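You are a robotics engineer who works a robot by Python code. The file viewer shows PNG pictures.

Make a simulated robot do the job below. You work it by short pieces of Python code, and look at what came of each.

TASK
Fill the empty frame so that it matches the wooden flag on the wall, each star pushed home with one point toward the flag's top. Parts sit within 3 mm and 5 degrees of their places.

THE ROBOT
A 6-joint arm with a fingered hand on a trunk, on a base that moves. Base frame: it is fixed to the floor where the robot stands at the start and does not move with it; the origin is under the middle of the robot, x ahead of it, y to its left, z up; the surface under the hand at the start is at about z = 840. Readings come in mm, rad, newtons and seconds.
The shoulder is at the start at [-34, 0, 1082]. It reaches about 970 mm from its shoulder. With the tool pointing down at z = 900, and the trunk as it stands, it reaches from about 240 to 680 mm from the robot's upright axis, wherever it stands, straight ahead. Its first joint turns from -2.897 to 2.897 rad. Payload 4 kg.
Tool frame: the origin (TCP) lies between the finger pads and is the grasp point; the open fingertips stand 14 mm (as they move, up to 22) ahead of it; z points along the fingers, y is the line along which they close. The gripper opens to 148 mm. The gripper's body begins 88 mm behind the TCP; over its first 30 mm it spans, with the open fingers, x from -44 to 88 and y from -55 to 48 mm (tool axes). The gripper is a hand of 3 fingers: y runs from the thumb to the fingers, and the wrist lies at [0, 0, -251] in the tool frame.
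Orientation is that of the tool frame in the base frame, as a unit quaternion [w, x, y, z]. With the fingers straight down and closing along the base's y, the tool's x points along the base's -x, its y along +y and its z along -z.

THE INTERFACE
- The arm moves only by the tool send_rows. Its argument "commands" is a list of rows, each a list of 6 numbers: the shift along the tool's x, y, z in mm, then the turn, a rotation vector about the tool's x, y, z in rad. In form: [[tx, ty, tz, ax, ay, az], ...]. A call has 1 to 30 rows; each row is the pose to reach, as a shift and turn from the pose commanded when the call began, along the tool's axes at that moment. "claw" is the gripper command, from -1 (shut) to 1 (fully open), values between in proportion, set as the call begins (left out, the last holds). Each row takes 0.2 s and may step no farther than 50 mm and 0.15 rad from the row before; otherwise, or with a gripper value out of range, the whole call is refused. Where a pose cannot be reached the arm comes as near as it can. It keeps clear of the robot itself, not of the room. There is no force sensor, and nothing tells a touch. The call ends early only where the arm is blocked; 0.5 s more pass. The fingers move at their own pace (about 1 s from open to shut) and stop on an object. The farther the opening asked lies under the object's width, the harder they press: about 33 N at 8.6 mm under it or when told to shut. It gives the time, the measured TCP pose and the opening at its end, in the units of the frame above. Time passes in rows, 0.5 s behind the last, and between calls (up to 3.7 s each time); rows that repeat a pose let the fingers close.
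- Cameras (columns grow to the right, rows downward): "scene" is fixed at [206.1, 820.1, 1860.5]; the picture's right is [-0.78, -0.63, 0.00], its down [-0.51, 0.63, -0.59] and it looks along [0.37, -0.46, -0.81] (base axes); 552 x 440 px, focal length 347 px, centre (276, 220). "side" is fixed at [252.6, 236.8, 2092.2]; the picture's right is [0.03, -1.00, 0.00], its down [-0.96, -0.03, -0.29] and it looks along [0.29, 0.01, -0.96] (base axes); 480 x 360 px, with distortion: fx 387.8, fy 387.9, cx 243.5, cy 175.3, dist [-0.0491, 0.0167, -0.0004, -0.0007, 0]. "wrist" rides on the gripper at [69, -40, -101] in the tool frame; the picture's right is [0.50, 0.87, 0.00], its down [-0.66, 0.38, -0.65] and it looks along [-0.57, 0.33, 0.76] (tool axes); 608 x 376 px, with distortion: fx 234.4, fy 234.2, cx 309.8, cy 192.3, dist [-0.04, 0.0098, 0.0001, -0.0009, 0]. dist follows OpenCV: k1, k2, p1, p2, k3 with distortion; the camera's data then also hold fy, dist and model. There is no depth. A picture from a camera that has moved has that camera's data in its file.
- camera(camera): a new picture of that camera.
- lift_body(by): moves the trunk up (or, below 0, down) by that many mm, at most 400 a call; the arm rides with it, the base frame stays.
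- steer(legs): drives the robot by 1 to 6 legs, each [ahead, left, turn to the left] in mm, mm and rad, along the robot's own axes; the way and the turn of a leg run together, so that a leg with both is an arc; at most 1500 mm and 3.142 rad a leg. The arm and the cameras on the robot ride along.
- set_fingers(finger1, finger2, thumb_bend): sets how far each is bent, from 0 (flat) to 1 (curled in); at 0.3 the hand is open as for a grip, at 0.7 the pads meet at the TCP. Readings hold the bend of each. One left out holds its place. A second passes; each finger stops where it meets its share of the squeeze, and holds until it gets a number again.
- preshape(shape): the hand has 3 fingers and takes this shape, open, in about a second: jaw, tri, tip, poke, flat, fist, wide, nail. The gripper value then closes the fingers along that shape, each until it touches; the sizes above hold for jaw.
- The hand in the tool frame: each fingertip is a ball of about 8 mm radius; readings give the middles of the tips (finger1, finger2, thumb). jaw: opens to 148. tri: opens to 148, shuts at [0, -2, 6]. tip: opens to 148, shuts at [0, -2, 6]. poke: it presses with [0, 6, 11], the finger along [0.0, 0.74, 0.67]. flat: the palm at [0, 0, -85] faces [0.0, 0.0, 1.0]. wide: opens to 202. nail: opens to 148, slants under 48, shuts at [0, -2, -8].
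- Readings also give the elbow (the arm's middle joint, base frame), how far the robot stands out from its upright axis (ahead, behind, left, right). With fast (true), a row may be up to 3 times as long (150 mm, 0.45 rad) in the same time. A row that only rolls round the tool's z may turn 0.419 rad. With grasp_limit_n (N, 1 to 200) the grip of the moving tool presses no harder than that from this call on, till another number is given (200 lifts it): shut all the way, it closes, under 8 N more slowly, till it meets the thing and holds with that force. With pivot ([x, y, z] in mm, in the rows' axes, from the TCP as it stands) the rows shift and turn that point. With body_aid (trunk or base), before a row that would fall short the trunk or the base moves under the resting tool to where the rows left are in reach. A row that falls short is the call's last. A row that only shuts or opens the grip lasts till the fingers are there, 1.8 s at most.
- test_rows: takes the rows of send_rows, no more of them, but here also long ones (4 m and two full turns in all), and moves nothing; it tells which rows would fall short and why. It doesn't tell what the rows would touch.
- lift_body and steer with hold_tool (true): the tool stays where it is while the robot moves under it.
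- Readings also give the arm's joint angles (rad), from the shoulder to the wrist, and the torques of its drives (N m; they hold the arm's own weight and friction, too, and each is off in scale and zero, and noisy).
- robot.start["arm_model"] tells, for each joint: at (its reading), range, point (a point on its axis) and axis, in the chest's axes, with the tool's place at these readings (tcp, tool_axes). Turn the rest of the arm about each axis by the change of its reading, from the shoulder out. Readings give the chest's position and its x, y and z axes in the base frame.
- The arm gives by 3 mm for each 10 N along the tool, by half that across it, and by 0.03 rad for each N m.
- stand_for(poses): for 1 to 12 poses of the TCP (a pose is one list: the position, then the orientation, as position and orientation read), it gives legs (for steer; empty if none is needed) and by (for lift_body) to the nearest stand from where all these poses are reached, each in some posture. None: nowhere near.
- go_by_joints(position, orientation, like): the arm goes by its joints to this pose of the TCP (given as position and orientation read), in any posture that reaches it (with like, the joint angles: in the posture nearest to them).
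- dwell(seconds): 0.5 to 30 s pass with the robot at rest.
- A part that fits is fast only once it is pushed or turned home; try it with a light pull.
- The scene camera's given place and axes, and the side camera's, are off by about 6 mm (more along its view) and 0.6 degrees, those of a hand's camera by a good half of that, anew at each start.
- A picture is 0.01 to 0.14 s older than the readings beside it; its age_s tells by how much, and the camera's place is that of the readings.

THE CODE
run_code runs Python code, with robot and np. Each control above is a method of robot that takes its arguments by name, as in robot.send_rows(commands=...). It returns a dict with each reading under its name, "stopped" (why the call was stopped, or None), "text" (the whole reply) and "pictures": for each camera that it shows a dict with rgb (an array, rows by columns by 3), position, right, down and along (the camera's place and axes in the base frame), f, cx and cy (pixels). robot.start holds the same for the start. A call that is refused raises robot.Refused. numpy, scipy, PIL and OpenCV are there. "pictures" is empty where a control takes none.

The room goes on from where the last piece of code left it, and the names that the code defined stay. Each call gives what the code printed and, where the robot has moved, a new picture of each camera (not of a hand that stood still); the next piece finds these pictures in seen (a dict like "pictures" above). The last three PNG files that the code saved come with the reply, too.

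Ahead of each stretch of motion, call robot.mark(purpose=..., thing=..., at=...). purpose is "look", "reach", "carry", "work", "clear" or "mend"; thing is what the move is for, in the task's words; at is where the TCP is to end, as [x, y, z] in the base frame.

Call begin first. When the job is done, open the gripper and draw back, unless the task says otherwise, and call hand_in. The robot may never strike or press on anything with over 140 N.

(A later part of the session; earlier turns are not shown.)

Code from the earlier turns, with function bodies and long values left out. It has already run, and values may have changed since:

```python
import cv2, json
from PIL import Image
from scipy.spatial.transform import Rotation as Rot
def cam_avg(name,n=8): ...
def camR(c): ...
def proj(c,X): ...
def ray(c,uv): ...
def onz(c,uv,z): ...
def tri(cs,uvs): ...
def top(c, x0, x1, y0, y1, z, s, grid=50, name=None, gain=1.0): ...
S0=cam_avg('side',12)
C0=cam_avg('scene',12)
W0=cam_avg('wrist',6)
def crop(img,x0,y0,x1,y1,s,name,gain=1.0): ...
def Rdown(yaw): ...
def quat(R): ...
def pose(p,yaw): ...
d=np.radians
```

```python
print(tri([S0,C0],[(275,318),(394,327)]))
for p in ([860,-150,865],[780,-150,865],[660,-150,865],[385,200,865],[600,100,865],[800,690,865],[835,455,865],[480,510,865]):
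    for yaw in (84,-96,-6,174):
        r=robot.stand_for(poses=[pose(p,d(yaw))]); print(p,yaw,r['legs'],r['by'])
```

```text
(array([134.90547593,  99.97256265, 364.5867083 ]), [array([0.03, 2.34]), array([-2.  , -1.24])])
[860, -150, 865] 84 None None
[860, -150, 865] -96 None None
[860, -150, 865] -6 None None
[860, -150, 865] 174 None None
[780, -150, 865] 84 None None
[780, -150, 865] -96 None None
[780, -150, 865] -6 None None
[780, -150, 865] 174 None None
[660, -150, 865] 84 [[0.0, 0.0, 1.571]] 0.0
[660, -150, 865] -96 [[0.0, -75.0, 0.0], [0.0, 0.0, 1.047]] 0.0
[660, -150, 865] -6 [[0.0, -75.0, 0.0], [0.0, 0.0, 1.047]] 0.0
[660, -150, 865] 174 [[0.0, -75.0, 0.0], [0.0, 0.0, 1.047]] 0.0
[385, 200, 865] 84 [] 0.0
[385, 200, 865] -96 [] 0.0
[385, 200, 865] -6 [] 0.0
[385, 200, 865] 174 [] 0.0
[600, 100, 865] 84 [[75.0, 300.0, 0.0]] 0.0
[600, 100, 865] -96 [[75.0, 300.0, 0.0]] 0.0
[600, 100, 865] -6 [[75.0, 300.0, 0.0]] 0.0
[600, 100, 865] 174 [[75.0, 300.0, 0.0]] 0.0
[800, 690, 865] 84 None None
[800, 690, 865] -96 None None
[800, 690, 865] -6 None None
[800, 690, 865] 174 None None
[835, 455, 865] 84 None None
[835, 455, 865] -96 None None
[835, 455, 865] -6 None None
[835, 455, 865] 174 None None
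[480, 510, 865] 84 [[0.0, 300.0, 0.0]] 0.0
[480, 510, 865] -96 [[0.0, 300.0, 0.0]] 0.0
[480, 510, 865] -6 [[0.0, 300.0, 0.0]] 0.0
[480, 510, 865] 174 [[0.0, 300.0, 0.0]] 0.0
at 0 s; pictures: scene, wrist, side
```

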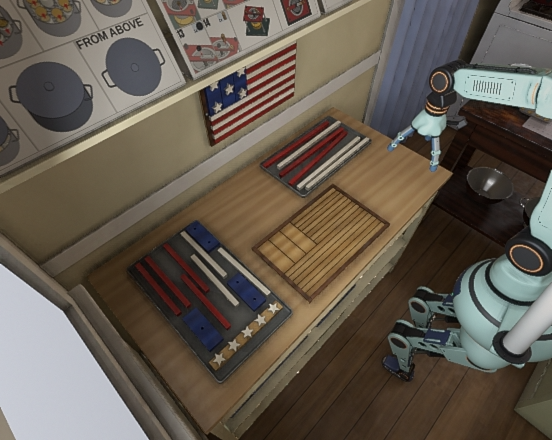

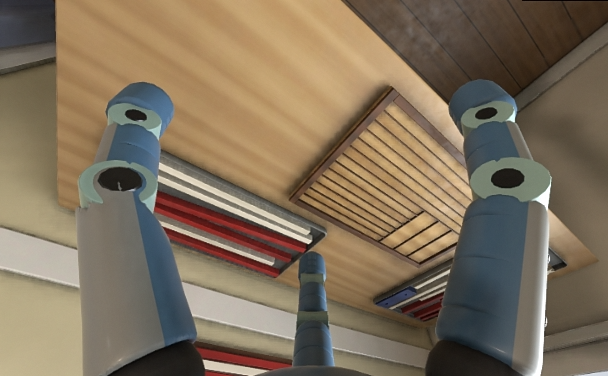

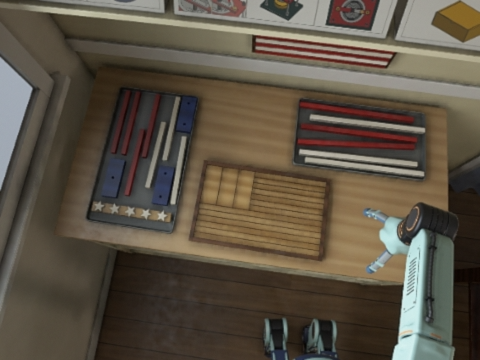

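```python
def q2R(q): return Rot.from_quat([q[1],q[2],q[3],q[0]]).as_matrix()
cmd_p=np.array(robot.start['position']); cmd_R=q2R(robot.start['orientation'])
def row_to(p,R,p0=None,R0=None):
    p0=cmd_p if p0 is None else p0; R0=cmd_R if R0 is None else R0
    return [float(a) for a in np.r_[R0.T@(np.array(p)-p0),Rot.from_matrix(R0.T@R).as_rotvec()]]
for x in (660,680,700,720,750,780,820):
    r=robot.test_rows(commands=[row_to([x,0,865],Rdown(d(84)))]); print(x,r['text'])
print({k:v for k,v in r.items() if k!='pictures'})
print(tri([S0,C0],[(305,355),(456,285)]))
```

```text
660 every row is in reach
fingertips at the last pose, as now bent (base frame): [[611.0, -66.0, 860.0], [626.0, 75.0, 860.0], [741.0, -8.0, 860.0]]
680 every row is in reach
fingertips at the last pose, as now bent (base frame): [[631.0, -66.0, 860.0], [646.0, 75.0, 860.0], [761.0, -8.0, 860.0]]
700 would fall short: row 1 (row 1: joint 6 at its end (1 is at the shoulder); short by 12.0 mm and 0.035 rad; no clear posture reaches the last pose from here; it does with the base 71.0 mm ahead and -71.0 to the left; it does with the tool turned by [-0.035, -0.262, 0.0] rad about the base axes; with body_aid the robot looks for a place from which the rows are in reach)
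fingertips at the last pose, as now bent (base frame): [[651.0, -66.0, 860.0], [666.0, 75.0, 860.0], [781.0, -8.0, 860.0]]
720 would fall short: row 1 (row 1: the arm is stretched; short by 39.0 mm and 0.122 rad; no clear posture reaches the last pose from here; it does with the base 141.0 mm ahead and 141.0 to the left; it does with the tool turned by [-0.052, -0.524, 0.0] rad about the base axes; with body_aid the robot looks for a place from which the rows are in reach)
fingertips at the last pose, as now bent (base frame): [[671.0, -66.0, 860.0], [686.0, 75.0, 860.0], [801.0, -8.0, 860.0]]
750 would fall short: row 1 (row 1: the arm is stretched; short by 76.0 mm and 0.244 rad; no clear posture reaches the last pose from here; it does with the base 141.0 mm ahead and 141.0 to the left; it does with the tool turned by [-0.052, -0.524, 0.0] rad about the base axes; with body_aid the robot looks for a place from which the rows are in reach)
fingertips at the last pose, as now bent (base frame): [[701.0, -66.0, 860.0], [716.0, 75.0, 860.0], [831.0, -8.0, 860.0]]
780 would fall short: row 1 (row 1: the arm is stretched; short by 113.0 mm and 0.349 rad; no clear posture reaches the last pose from here; it does with the base 212.0 mm ahead and 212.0 to the left; with body_aid the robot looks for a place from which the rows are in reach)
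fingertips at the last pose, as now bent (base frame): [[731.0, -66.0, 860.0], [746.0, 75.0, 860.0], [861.0, -8.0, 860.0]]
820 would fall short: row 1 (row 1: the arm is stretched; short by 161.0 mm and 0.454 rad; no clear posture reaches the last pose from here; it does with the base 450.0 mm ahead and 0.0 to the left; with body_aid the robot looks for a place from which the rows are in reach)
fingertips at the last pose, as now bent (base frame): [[771.0, -66.0, 860.0], [786.0, 75.0, 860.0], [901.0, -8.0, 860.0]]
{'stopped': None, 'text': 'would fall short: row 1 (row 1: the arm is stretched; short by 161.0 mm and 0.454 rad; no clear posture reaches the last pose from here; it does with the base 450.0 mm ahead and 0.0 to the left; with body_aid the robot looks for a place from which the rows are in reach)\nfingertips at the last pose, as now bent (base frame): [[771.0, -66.0, 860.0], [786.0, 75.0, 860.0], [901.0, -8.0, 860.0]]', 'would fall short': 'row 1 (row 1: the arm is stretched; short by 161.0 mm and 0.454 rad; no clear posture reaches the last pose from here; it does with the base 450.0 mm ahead and 0.0 to the left; with body_aid the robot looks for a place from which the rows are in reach)', 'fingertips at the last pose, as now bent (base frame)': [[771.0, -66.0, 860.0], [786.0, 75.0, 860.0], [901.0, -8.0, 860.0]]}
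(array([ 56.82460904,  37.14570244, 778.36476085]), [array([0.05, 1.85]), array([-1.61, -0.8 ])])
at 0 s; pictures: scene, wrist, side
```

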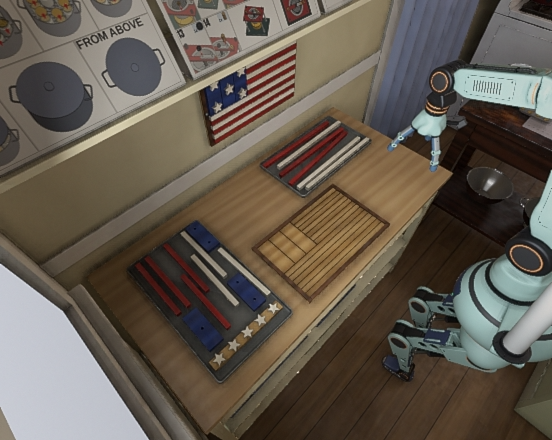

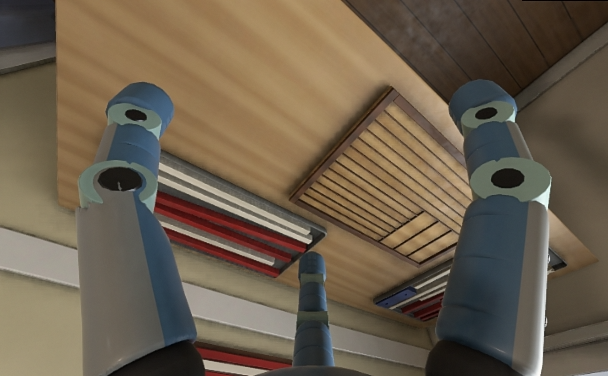

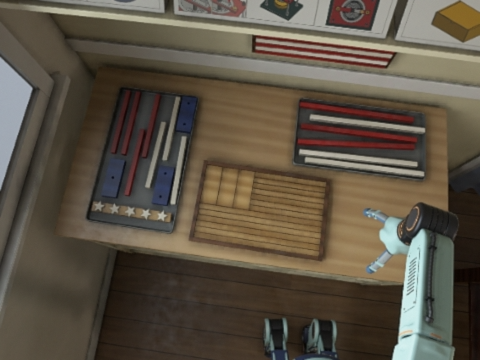

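```python
for x in (680,690,700,720,750,780,820,860):
    r=robot.test_rows(commands=[row_to([x,0,865],Rdown(d(-96)))]); print(x,r['text'].split('\n')[0])
for x in (690,720,750,780,820,860):
    r=robot.stand_for(poses=[pose([x,0,865],d(-96))]); print(x,r['legs'],r['by'])
for tilt in (15,30,45):
  for x in (780,860):
    R=Rot.from_euler('y',-d(tilt)).as_matrix()@Rdown(d(-96))
    r=robot.stand_for(poses=[[x,-150.,865.]+[float(a) for a in quat(R)]]); print(tilt,x,r['legs'],r['by'])
```

```text
680 every row is in reach
690 every row is in reach
700 would fall short: row 1 (row 1: the arm is stretched; short by 13.0 mm and 0.052 rad; the last pose is in reach with the trunk moved by 50.0 mm; with body_aid the robot looks for a place from which the rows are in reach)
720 would fall short: row 1 (row 1: the arm is stretched; short by 41.0 mm and 0.157 rad; no clear posture reaches the last pose from here; it does with the base 100.0 mm ahead and 0.0 to the left; it does with the tool turned by [0.332, -0.401, 0.0] rad about the base axes; with body_aid the robot looks for a place from which the rows are in reach)
750 would fall short: row 1 (row 1: the arm is stretched; short by 78.0 mm and 0.279 rad; no clear posture reaches the last pose from here; it does with the base 200.0 mm ahead and 0.0 to the left; it does with the tool turned by [-0.052, -0.524, 0.0] rad about the base axes; with body_aid the robot looks for a place from which the rows are in reach)
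780 would fall short: row 1 (row 1: the arm is stretched; short by 113.0 mm and 0.384 rad; no clear posture reaches the last pose from here; it does with the base 200.0 mm ahead and 0.0 to the left; with body_aid the robot looks for a place from which the rows are in reach)
820 would fall short: row 1 (row 1: the arm is stretched; short by 160.0 mm and 0.524 rad; no clear posture reaches the last pose from here; it does with the base 200.0 mm ahead and 0.0 to the left; with body_aid the robot looks for a place from which the rows are in reach)
860 would fall short: row 1 (row 1: the arm is stretched; short by 206.0 mm and 0.628 rad; no clear posture reaches the last pose from here; it does with the base 300.0 mm ahead and 0.0 to the left; with body_aid the robot looks for a place from which the rows are in reach)
690 [[75.0, 300.0, 0.0], [0.0, 0.0, 1.571]] 0.0
720 None None
750 None None
780 None None
820 None None
860 None None
15 780 None None
15 860 None None
30 780 [[0.0, -150.0, 0.0], [0.0, 0.0, 0.262]] 0.0
30 860 None None
45 780 [[0.0, -75.0, 0.0]] 0.0
45 860 [[0.0, -75.0, 0.0], [0.0, 0.0, 1.571]] 0.0
at 0 s; pictures: scene, wrist, side
```

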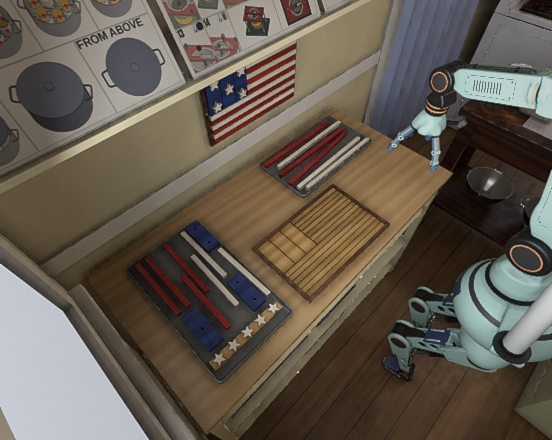

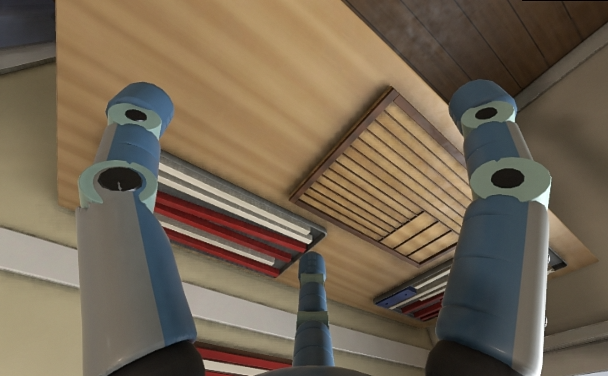

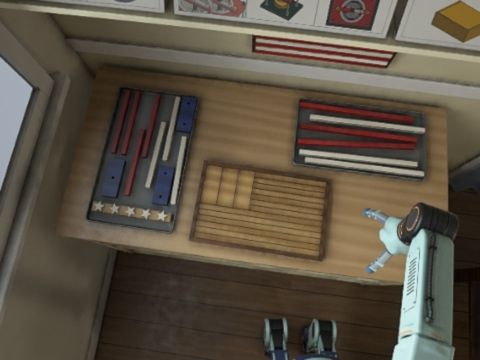

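```python
crop(S0['rgb'],160,0,480,125,4,'a.png',1.5)
crop(C0['rgb'],130,0,400,180,5,'b.png',1.4)
crop(S0['rgb'],240,290,360,360,8,'c.png',2)
print('flag BL',tri([S0,C0],[(253.5,52.5),(215,143.5)]))
print('flag BR',tri([S0,C0],[(386.5,68),(293.5,95)]))
print('table front corners',onz(S0,[(56,235),(400,282)],840),onz(C0,[(208,433),(452,173)],840))
print('table back',onz(S0,[(98,67),(446,110)],840))
print('foot',onz(C0,[(382,365)],20),onz(S0,[(302,328)],30))
```

```text
flag BL (array([ 964.79362178,  226.9390801 , 1035.35488019]), [array([0.47, 2.14]), array([-1.57, -1.18])])
flag BR (array([ 938.36411194, -197.89934462, 1015.39548917]), [array([0.27, 1.96]), array([-1.22, -0.93])])
table front corners [[ 402.94996174  852.32776495  840.        ]
 [ 291.43473452 -255.09417524  840.        ]] [[ 389.26136792  865.23633644  840.        ]
 [ 263.82657574 -386.36397223  840.        ]]
table back [[1027.21524729  802.33649482  840.        ]
 [ 894.55595269 -472.16260664  840.        ]]
foot [[ 63.23120799 146.08556709  20.        ]] [[ 79.49945107 -62.07467211  30.        ]]
at 0 s; pictures: a.png, b.png, c.png
```

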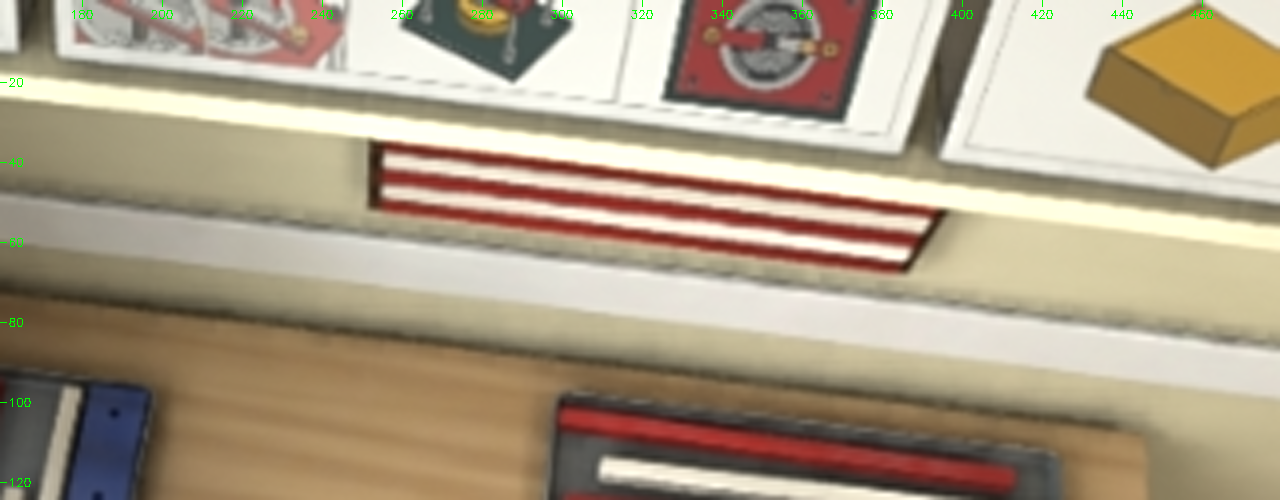

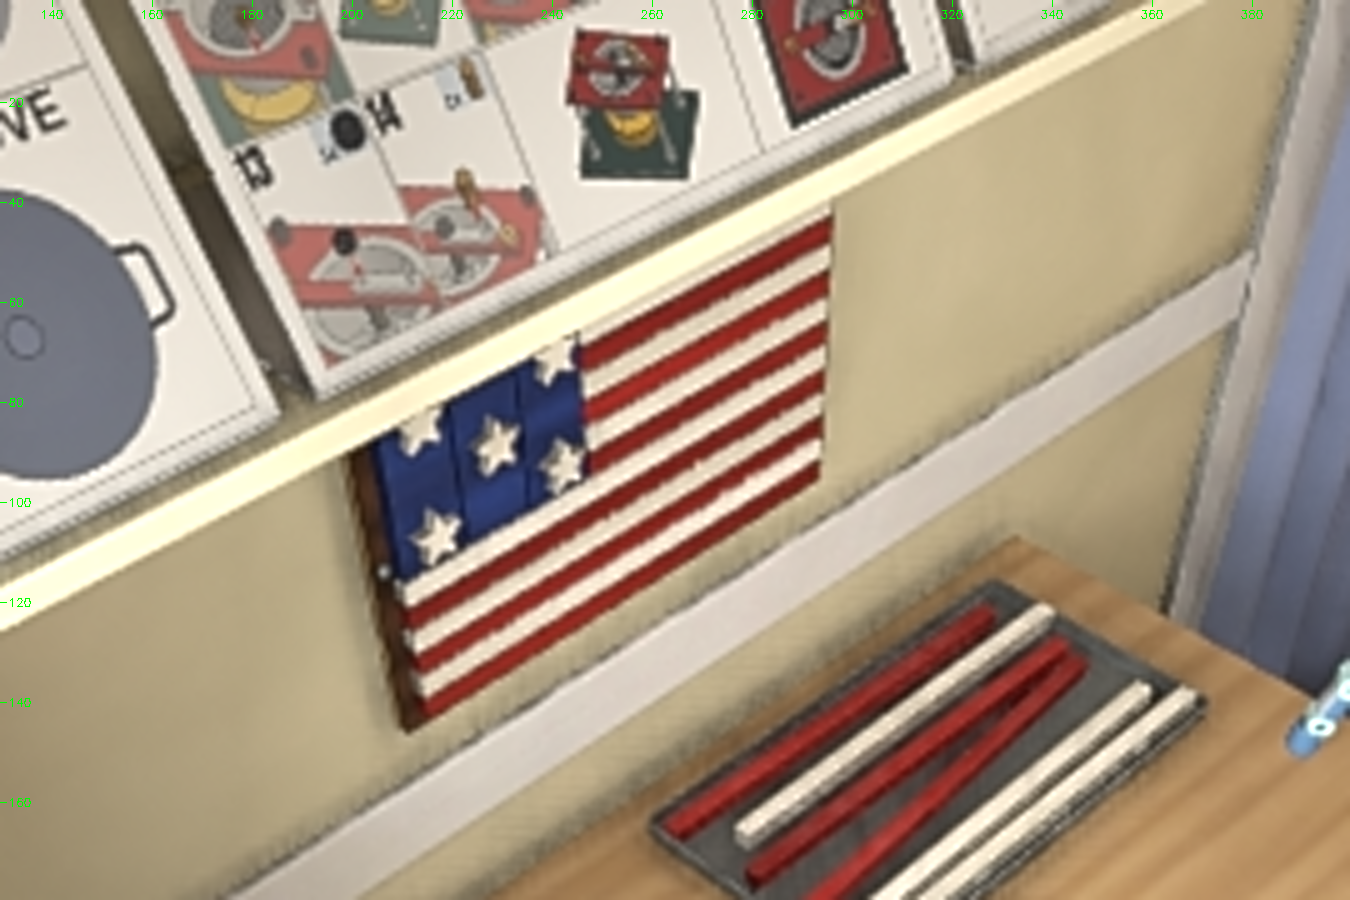

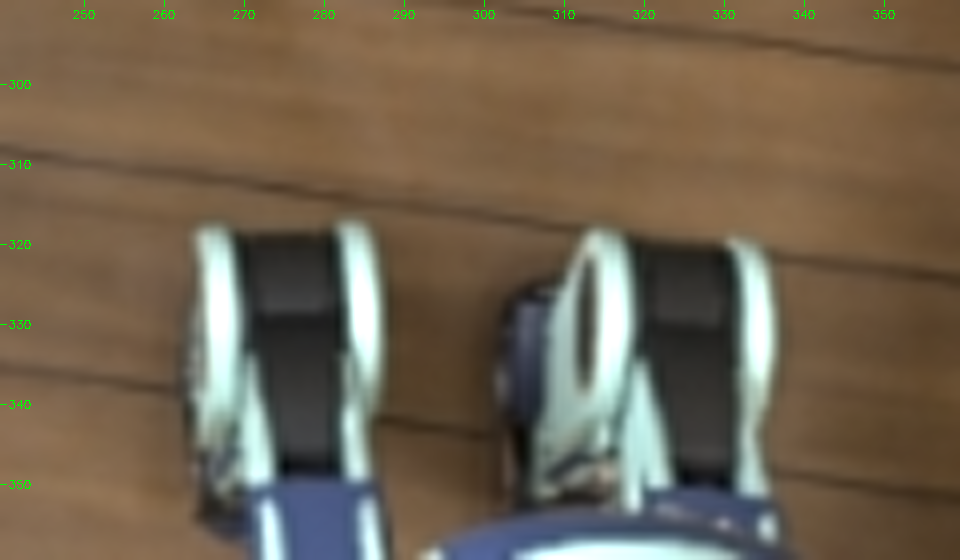

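```python
def plane(c,a,b):
    v=ray(c,[a,b]); n=np.cross(v[0],v[1]); n/=np.linalg.norm(n); return n,n@c['position']
n1,d1=plane(C0,(130,126),(296,39.5)); n2,d2=plane(S0,(160,25),(480,62))
for y in (-150,200,700): print('ledge',np.linalg.solve([n1,n2,[0,1,0]],[d1,d2,y]))
robot.mark(purpose='reach',thing='long red stripe',at=[745,-130,865])
r=robot.lift_body(by=80); print(r['text'])
S1=cam_avg('side',4); C1=cam_avg('scene',4)
crop(C1['rgb'],340,150,552,440,4,'a.png',1.8)
crop(S1['rgb'],200,200,480,360,4,'b.png',1.8)
print(S1['position'],C1['position'])
```

```text
ledge [ 741.91444865 -150.         1384.16186172]
ledge [ 770.51277373  200.         1391.05651974]
ledge [ 811.36752385  700.         1400.90603119]
time: 1.5
position: [376.6, -118.1, 1182.9]
orientation: [-0.004, 0.001, 1.0, 0.002]
gripper_width: 147.8
shape: jaw
bend: [0.3, 0.3, 0.3]
fingertips: [[70.9, 40.3, 5.5], [-71.5, 40.9, 5.7], [-0.5, -82.2, 6.0]]
joint angles: [0.312, 0.023, 0.0, 1.89, 0.024, 1.166, -1.892]
joint torques: [0.91, -9.61, 0.69, -7.24, 0.11, -0.14, 0.17]
elbow: [66.1, -12.9, 1537.2]
trunk travel left (down, up): [-314.0, 3.0]
robot x, y, heading: [-1.7, 3.2, 0.001]
stands out: [460.0, 260.0, 330.0, 260.0]
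chest position: [-38.1, -1.8, 1170.0]
chest axes: [[0.9975, 0.0, -0.0712], [0.0, 1.0, 0.0001], [0.0712, -0.0001, 0.9975]]
[ 252.6  236.8 2092.2] [ 206.1  820.1 1860.5]
at 2 s; pictures: scene, wrist, side, a.png, b.png
```

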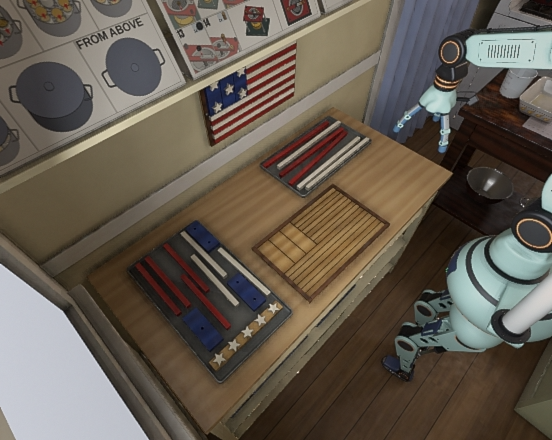

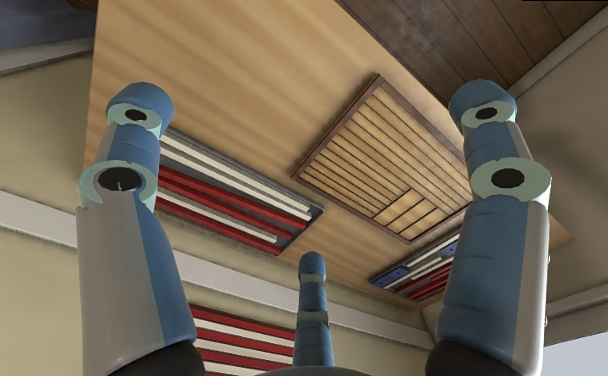

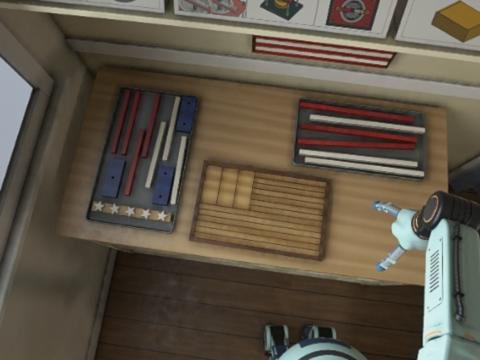

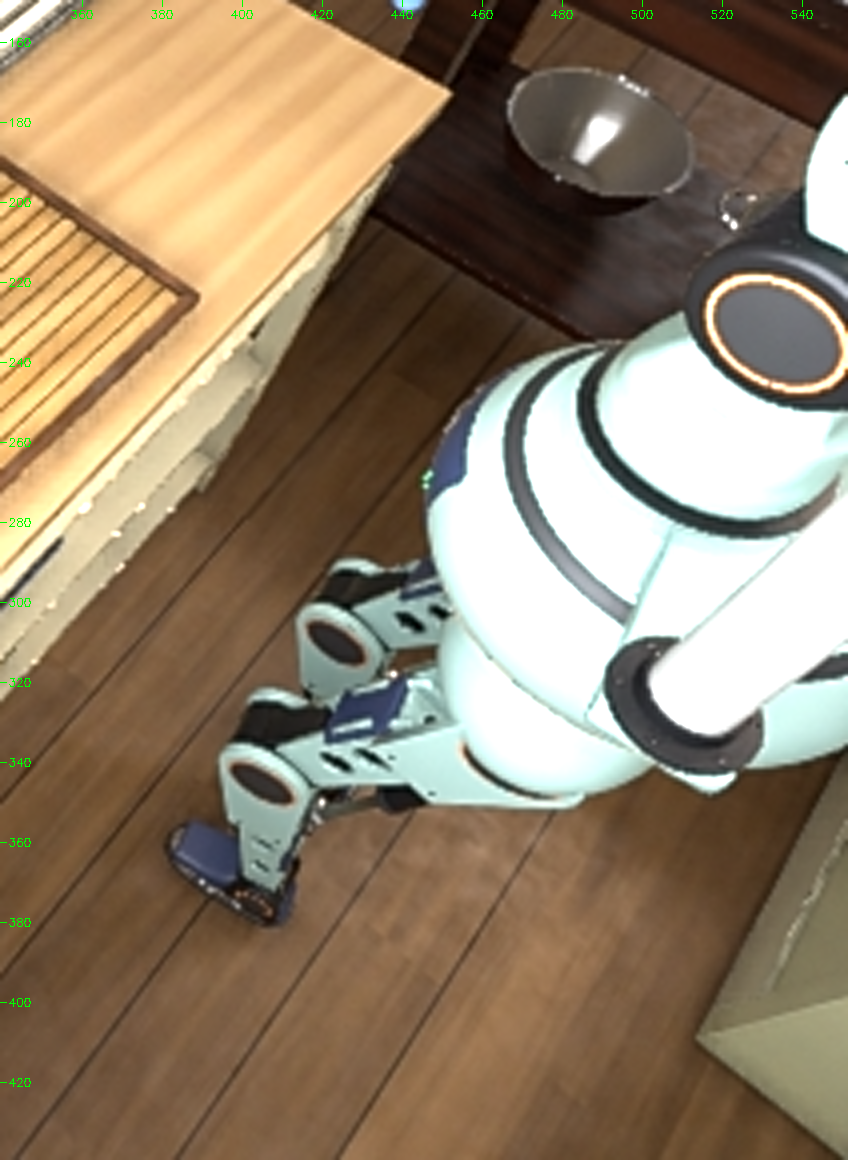

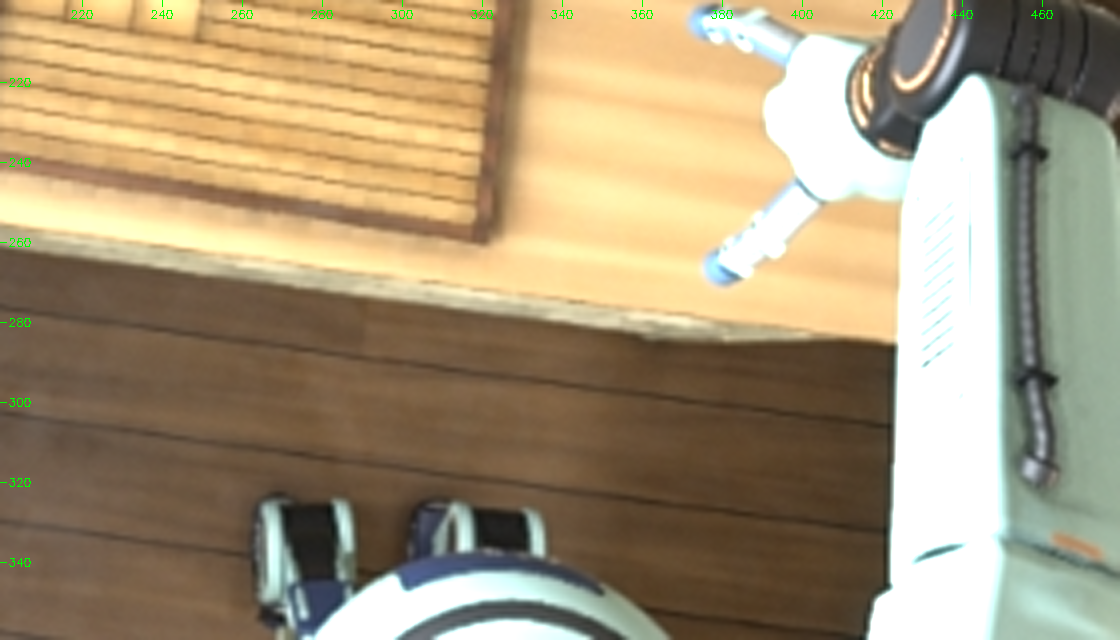

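```python
W1=cam_avg('wrist',4)
views=[('W0',W0,robot.start),('W1',W1,r)]
robot.mark(purpose='reach',thing='long red stripe',at=[745,-130,865])
# arc leg: displacement along rotating axes
th=-0.11; tgt=np.array([143.,-65.])
A=np.array([[np.sin(th)/th,-(1-np.cos(th))/th],[(1-np.cos(th))/th,np.sin(th)/th]])
leg=np.linalg.solve(A,tgt); print(leg)
r=robot.steer(legs=[[float(leg[0]),float(leg[1]),th]]); print(r['text'])
```

```text
[146.43077925 -57.06944511]
time: 5.4
position: [430.4, -157.6, 1185.3]
orientation: [-0.001, 0.021, 1.0, 0.001]
gripper_width: 147.8
shape: jaw
bend: [0.3, 0.3, 0.3]
fingertips: [[70.9, 40.3, 5.5], [-71.5, 40.9, 5.7], [-0.5, -82.2, 6.0]]
joint angles: [0.312, 0.021, 0.0, 1.887, 0.024, 1.168, -1.892]
joint torques: [0.85, -9.93, 0.69, -7.39, 0.02, -0.12, 0.2]
elbow: [121.1, -38.8, 1537.1]
trunk travel left (down, up): [-315.0, 2.0]
robot x, y, heading: [57.6, -22.8, -0.043]
stands out: [461.0, 260.0, 331.0, 260.0]
chest position: [21.3, -21.9, 1169.6]
chest axes: [[0.9965, -0.043, -0.072], [0.0431, 0.9991, 0.0], [0.0719, -0.0031, 0.9974]]
stopped in leg 1: the robot was blocked (the scanner: something stands in the base's way); the commanded pose is now the measured one
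at 5 s; pictures: scene, wrist, side
```

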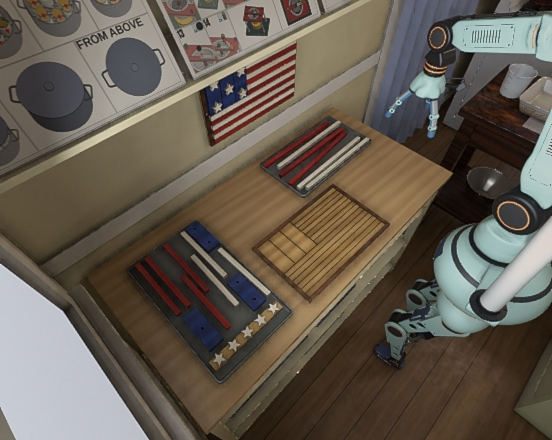

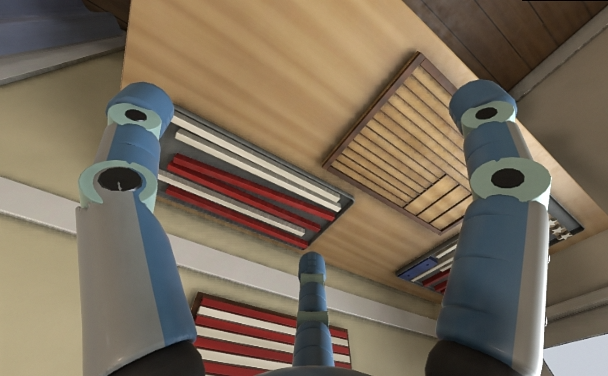

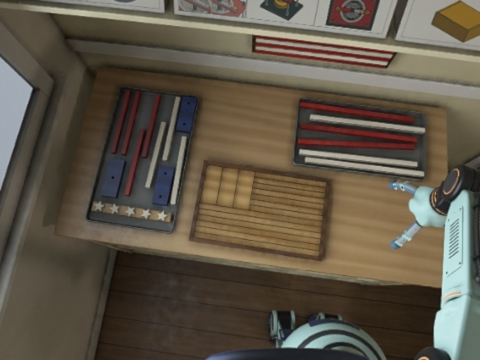

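```python
W2=cam_avg('wrist',4); views.append(('W2',W2,r))
for nm,c,rr in views:
    R=q2R(np.array(rr['orientation'])/np.linalg.norm(rr['orientation']))
    print(nm,np.round(R.T@(c['position']-rr['position']),2),np.round(camR(c)@R,3).tolist())
from scipy.spatial.transform import Slerp
cmd_p=np.array(r['position'],float); cmd_R=q2R(r['orientation'])
last=r; LOG=[]
def path_rows(wps,vmax=40.,wmax=0.13,ease=True):
    # wps: list of (p,R) or (p,R,vmax)
    pts=[]; p0,R0=cmd_p,cmd_R
    for i,w in enumerate(wps):
        p1,R1=np.array(w[0],float),w[1]; v=w[2] if len(w)>2 else vmax
        ang=np.linalg.norm(Rot.from_matrix(R0.T@R1).as_rotvec())
        n=int(max(1,np.ceil(max(np.linalg.norm(p1-p0)/v,ang/wmax)-1e-6)))
        sl=Slerp([0,1],Rot.from_matrix([R0,R1]))
        for k in range(1,n+1):
            t=k/n; pts.append((p0+(p1-p0)*t,sl(t).as_matrix()))
        p0,R0=p1,R1
    return pts
def send(pts,quiet=False,**kw):
    global cmd_p,cmd_R,last
    while pts:
        ch,pts=pts[:30],pts[30:]
        r=robot.send_rows(commands=[row_to(p,R) for p,R in ch],**kw)
        last=r
        if r['stopped']:
            print('STOPPED',r['text']); cmd_p=np.array(r['position'],float); cmd_R=q2R(r['orientation']); return r
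        cmd_p,cmd_R=ch[-1][0].copy(),ch[-1][1].copy()
    LOG.append({k:v for k,v in r.items() if k not in('pictures','text')}|dict(cmd_p=cmd_p.copy(),cmd_R=cmd_R.copy()))
    if not quiet: rep(r)
    return r
def rep(r):
    R=q2R(r['orientation'])
    print('t',r['time'],'pos',r['position'],'err',np.round(np.array(r['position'])-cmd_p,1),'rot err(mrad, base)',np.round(1000*Rot.from_matrix(R@cmd_R.T).as_rotvec(),1),'w',r['gripper_width'],r['shape'],r['bend'],r['fingertips'],'q',r['joint angles'],'trunk',r['trunk travel left (down, up)'])
def go(wps,vmax=40.,wmax=0.13,**kw): return send(path_rows(wps,vmax,wmax),**kw)
def test(wps):
    t=robot.test_rows(commands=[row_to(w[0],w[1]) for w in wps]); print(t['text'].split('\n')[0]); return t
def claw_for(w): return float(np.clip(2*w/148-1,-1,1))
test([([600,-140,1050],Rdown(d(-50))),([742,-130,925],Rdown(d(-91))),([742,-130,865],Rdown(d(-91)))])
robot.mark(purpose='reach',thing='long red stripe',at=[742,-130,865])
r=robot.preshape(shape='nail'); rep(r)
r=go([([742,-130,925],Rdown(d(-91)))],claw=claw_for(30))
W3=cam_avg('wrist',4); views.append(('W3',W3,r))
crop(W3['rgb'],0,0,608,376,2,'a.png',1.2)
crop(W3['rgb'],230,60,400,230,6,'b.png',1.5)
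```

```text
W0 [  68.1   -40.3  -101.12] [[0.5, 0.866, -0.003], [-0.656, 0.377, -0.654], [-0.565, 0.329, 0.757]]
W1 [  66.03  -41.02 -101.44] [[0.502, 0.865, 0.002], [-0.653, 0.381, -0.654], [-0.567, 0.327, 0.756]]
W2 [  68.02  -39.08 -100.44] [[0.499, 0.867, 0.002], [-0.655, 0.379, -0.654], [-0.567, 0.325, 0.757]]
every row is in reach
t 6.3 pos [430.4, -157.6, 1185.3] err [0. 0. 0.] rot err(mrad, base) [0. 0. 0.] w 147.8 nail [0.3, 0.3, 0.3] [[70.9, 40.3, 5.5], [-71.5, 40.9, 5.7], [-0.5, -82.2, 6.0]] q [0.312, 0.021, 0.0, 1.887, 0.024, 1.168, -1.892] trunk [-315.0, 2.0]
t 9.2 pos [743.2, -131.5, 921.9] err [ 1.2 -1.5 -3.1] rot err(mrad, base) [ 0.1  8.5 -2.3] w 30.1 nail [0.67, 0.67, 0.55] [[19.9, 11.0, -8.0], [-20.0, 11.4, -8.2], [0.6, -23.1, -8.4]] q [0.113, 1.152, 0.0, 0.705, 0.007, 1.222, -0.14] trunk [-315.0, 2.0]
at 9 s; pictures: scene, wrist, side, a.png, b.png
```

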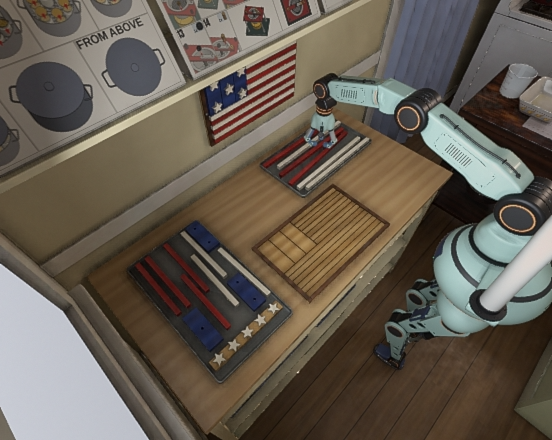

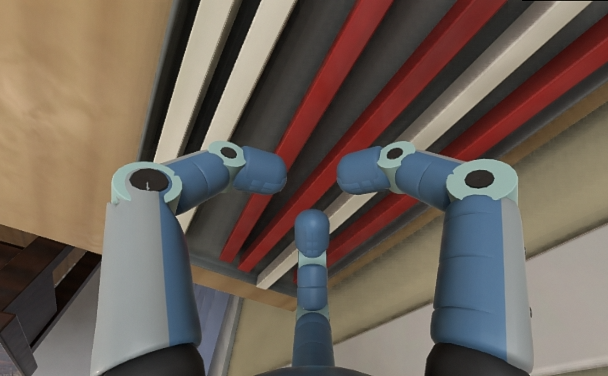

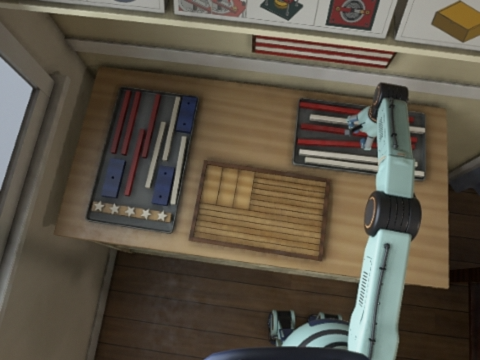

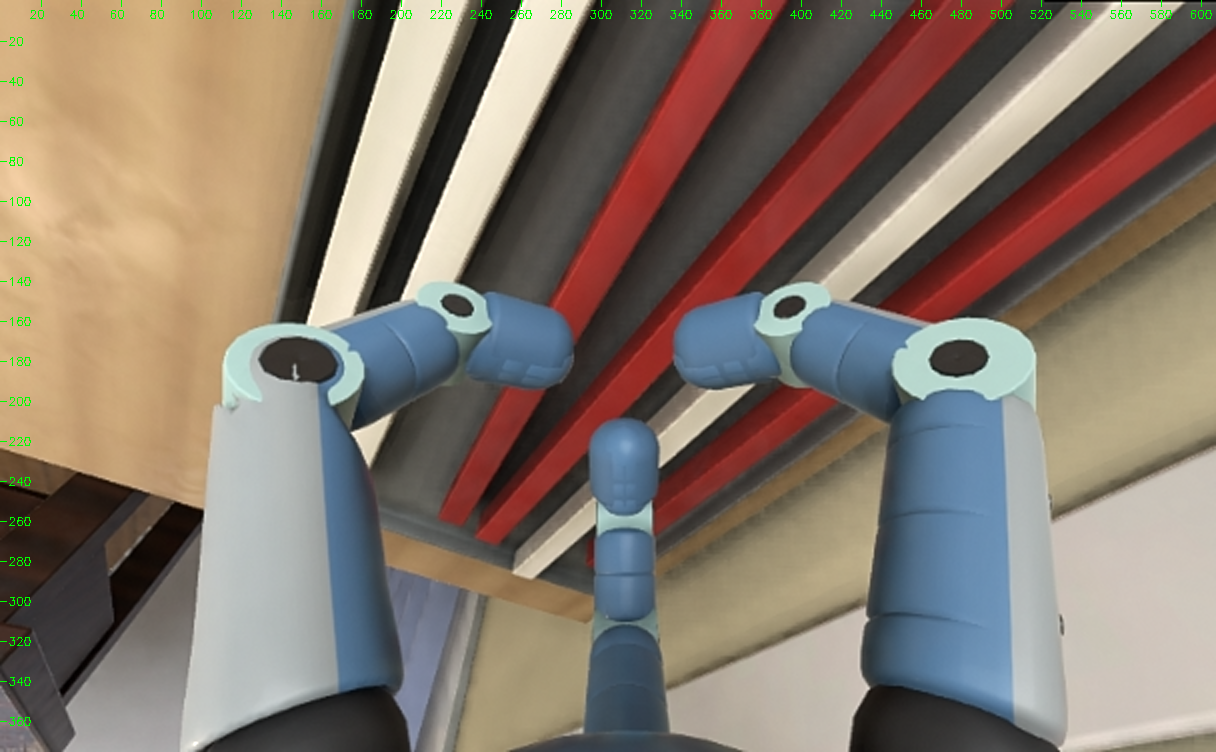

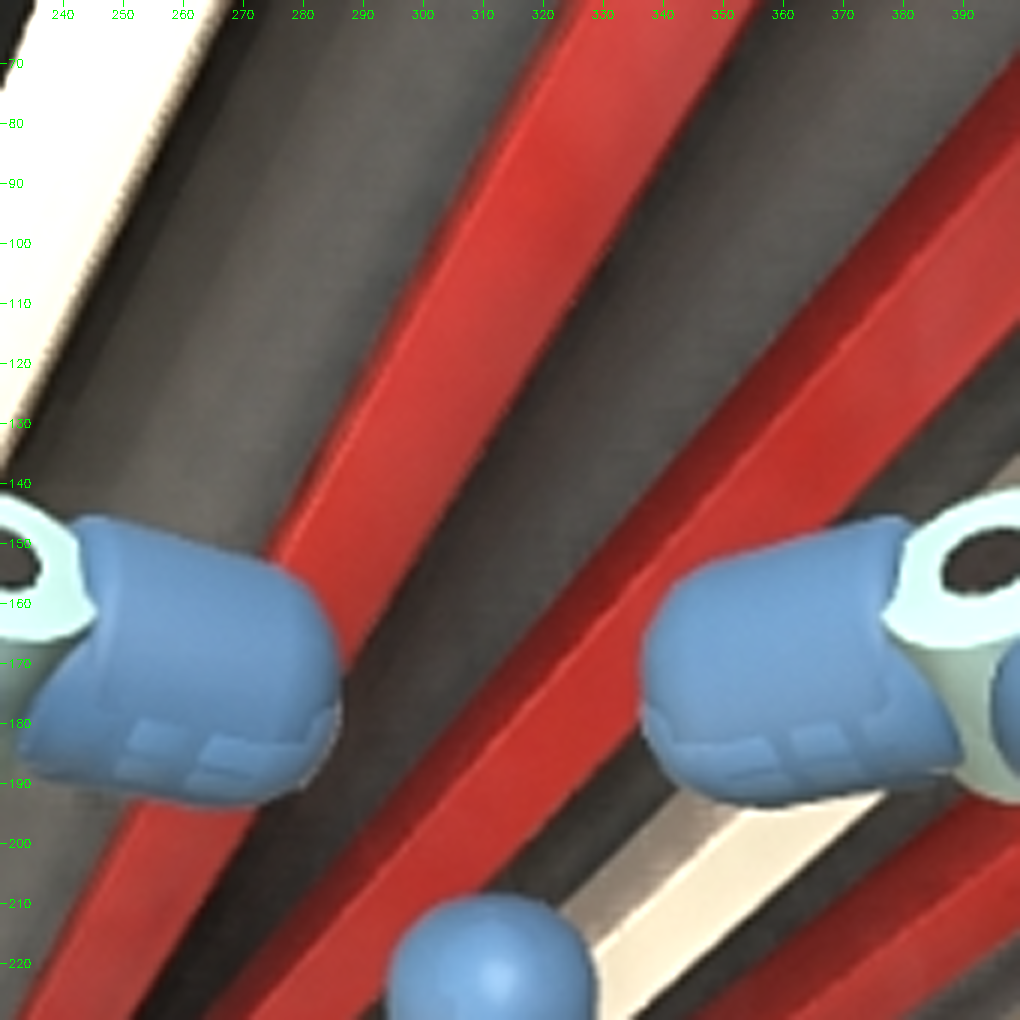

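```python
top(W3,630,900,-380,-40,858,3.5,grid=20,name='a.png',gain=1.1)
top(W2,630,900,-380,100,858,2.8,grid=20,name='b.png',gain=1.1)
top(W0,330,680,-60,420,848,2.8,grid=20,name='c.png',gain=1.1)
for nm,c,rr in views:
    R=q2R(np.array(rr['orientation'])/np.linalg.norm(rr['orientation']))
    print(nm,c['position'],np.round(R.T@(c['position']-rr['position']),2),np.round(camR(c)@R,3).tolist(),camR(c))
```

```text
W0 [ 310.8 -157.8 1205. ] [  68.1   -40.3  -101.12] [[0.5, 0.866, -0.003], [-0.656, 0.377, -0.654], [-0.565, 0.329, 0.757]] [[-0.5005  0.8657  0.0009]
 [ 0.6559  0.3784  0.6531]
 [ 0.5651  0.3275 -0.7573]]
W1 [ 311.3 -159.4 1284.7] [  66.03  -41.02 -101.44] [[0.502, 0.865, 0.002], [-0.653, 0.381, -0.654], [-0.567, 0.327, 0.756]] [[-0.4999  0.8661  0.005 ]
 [ 0.6592  0.3767  0.6507]
 [ 0.5617  0.3286 -0.7593]]
W2 [ 361.  -194.  1285.8] [  68.02  -39.08 -100.44] [[0.499, 0.867, 0.002], [-0.655, 0.379, -0.654], [-0.567, 0.325, 0.757]] [[-0.4622  0.8868  0.0009]
 [ 0.6718  0.3494  0.6532]
 [ 0.5789  0.3025 -0.7573]]
W3 [ 705.1  -62.7 1024.5] [  68.02  -40.32 -102.27] [[0.5, 0.866, -0.0], [-0.655, 0.378, -0.654], [-0.567, 0.327, 0.756]] [[ 0.8757  0.4827 -0.0071]
 [ 0.3704 -0.6624  0.6512]
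 [ 0.3096 -0.5729 -0.7589]]
at 9 s; pictures: a.png, b.png, c.png
```

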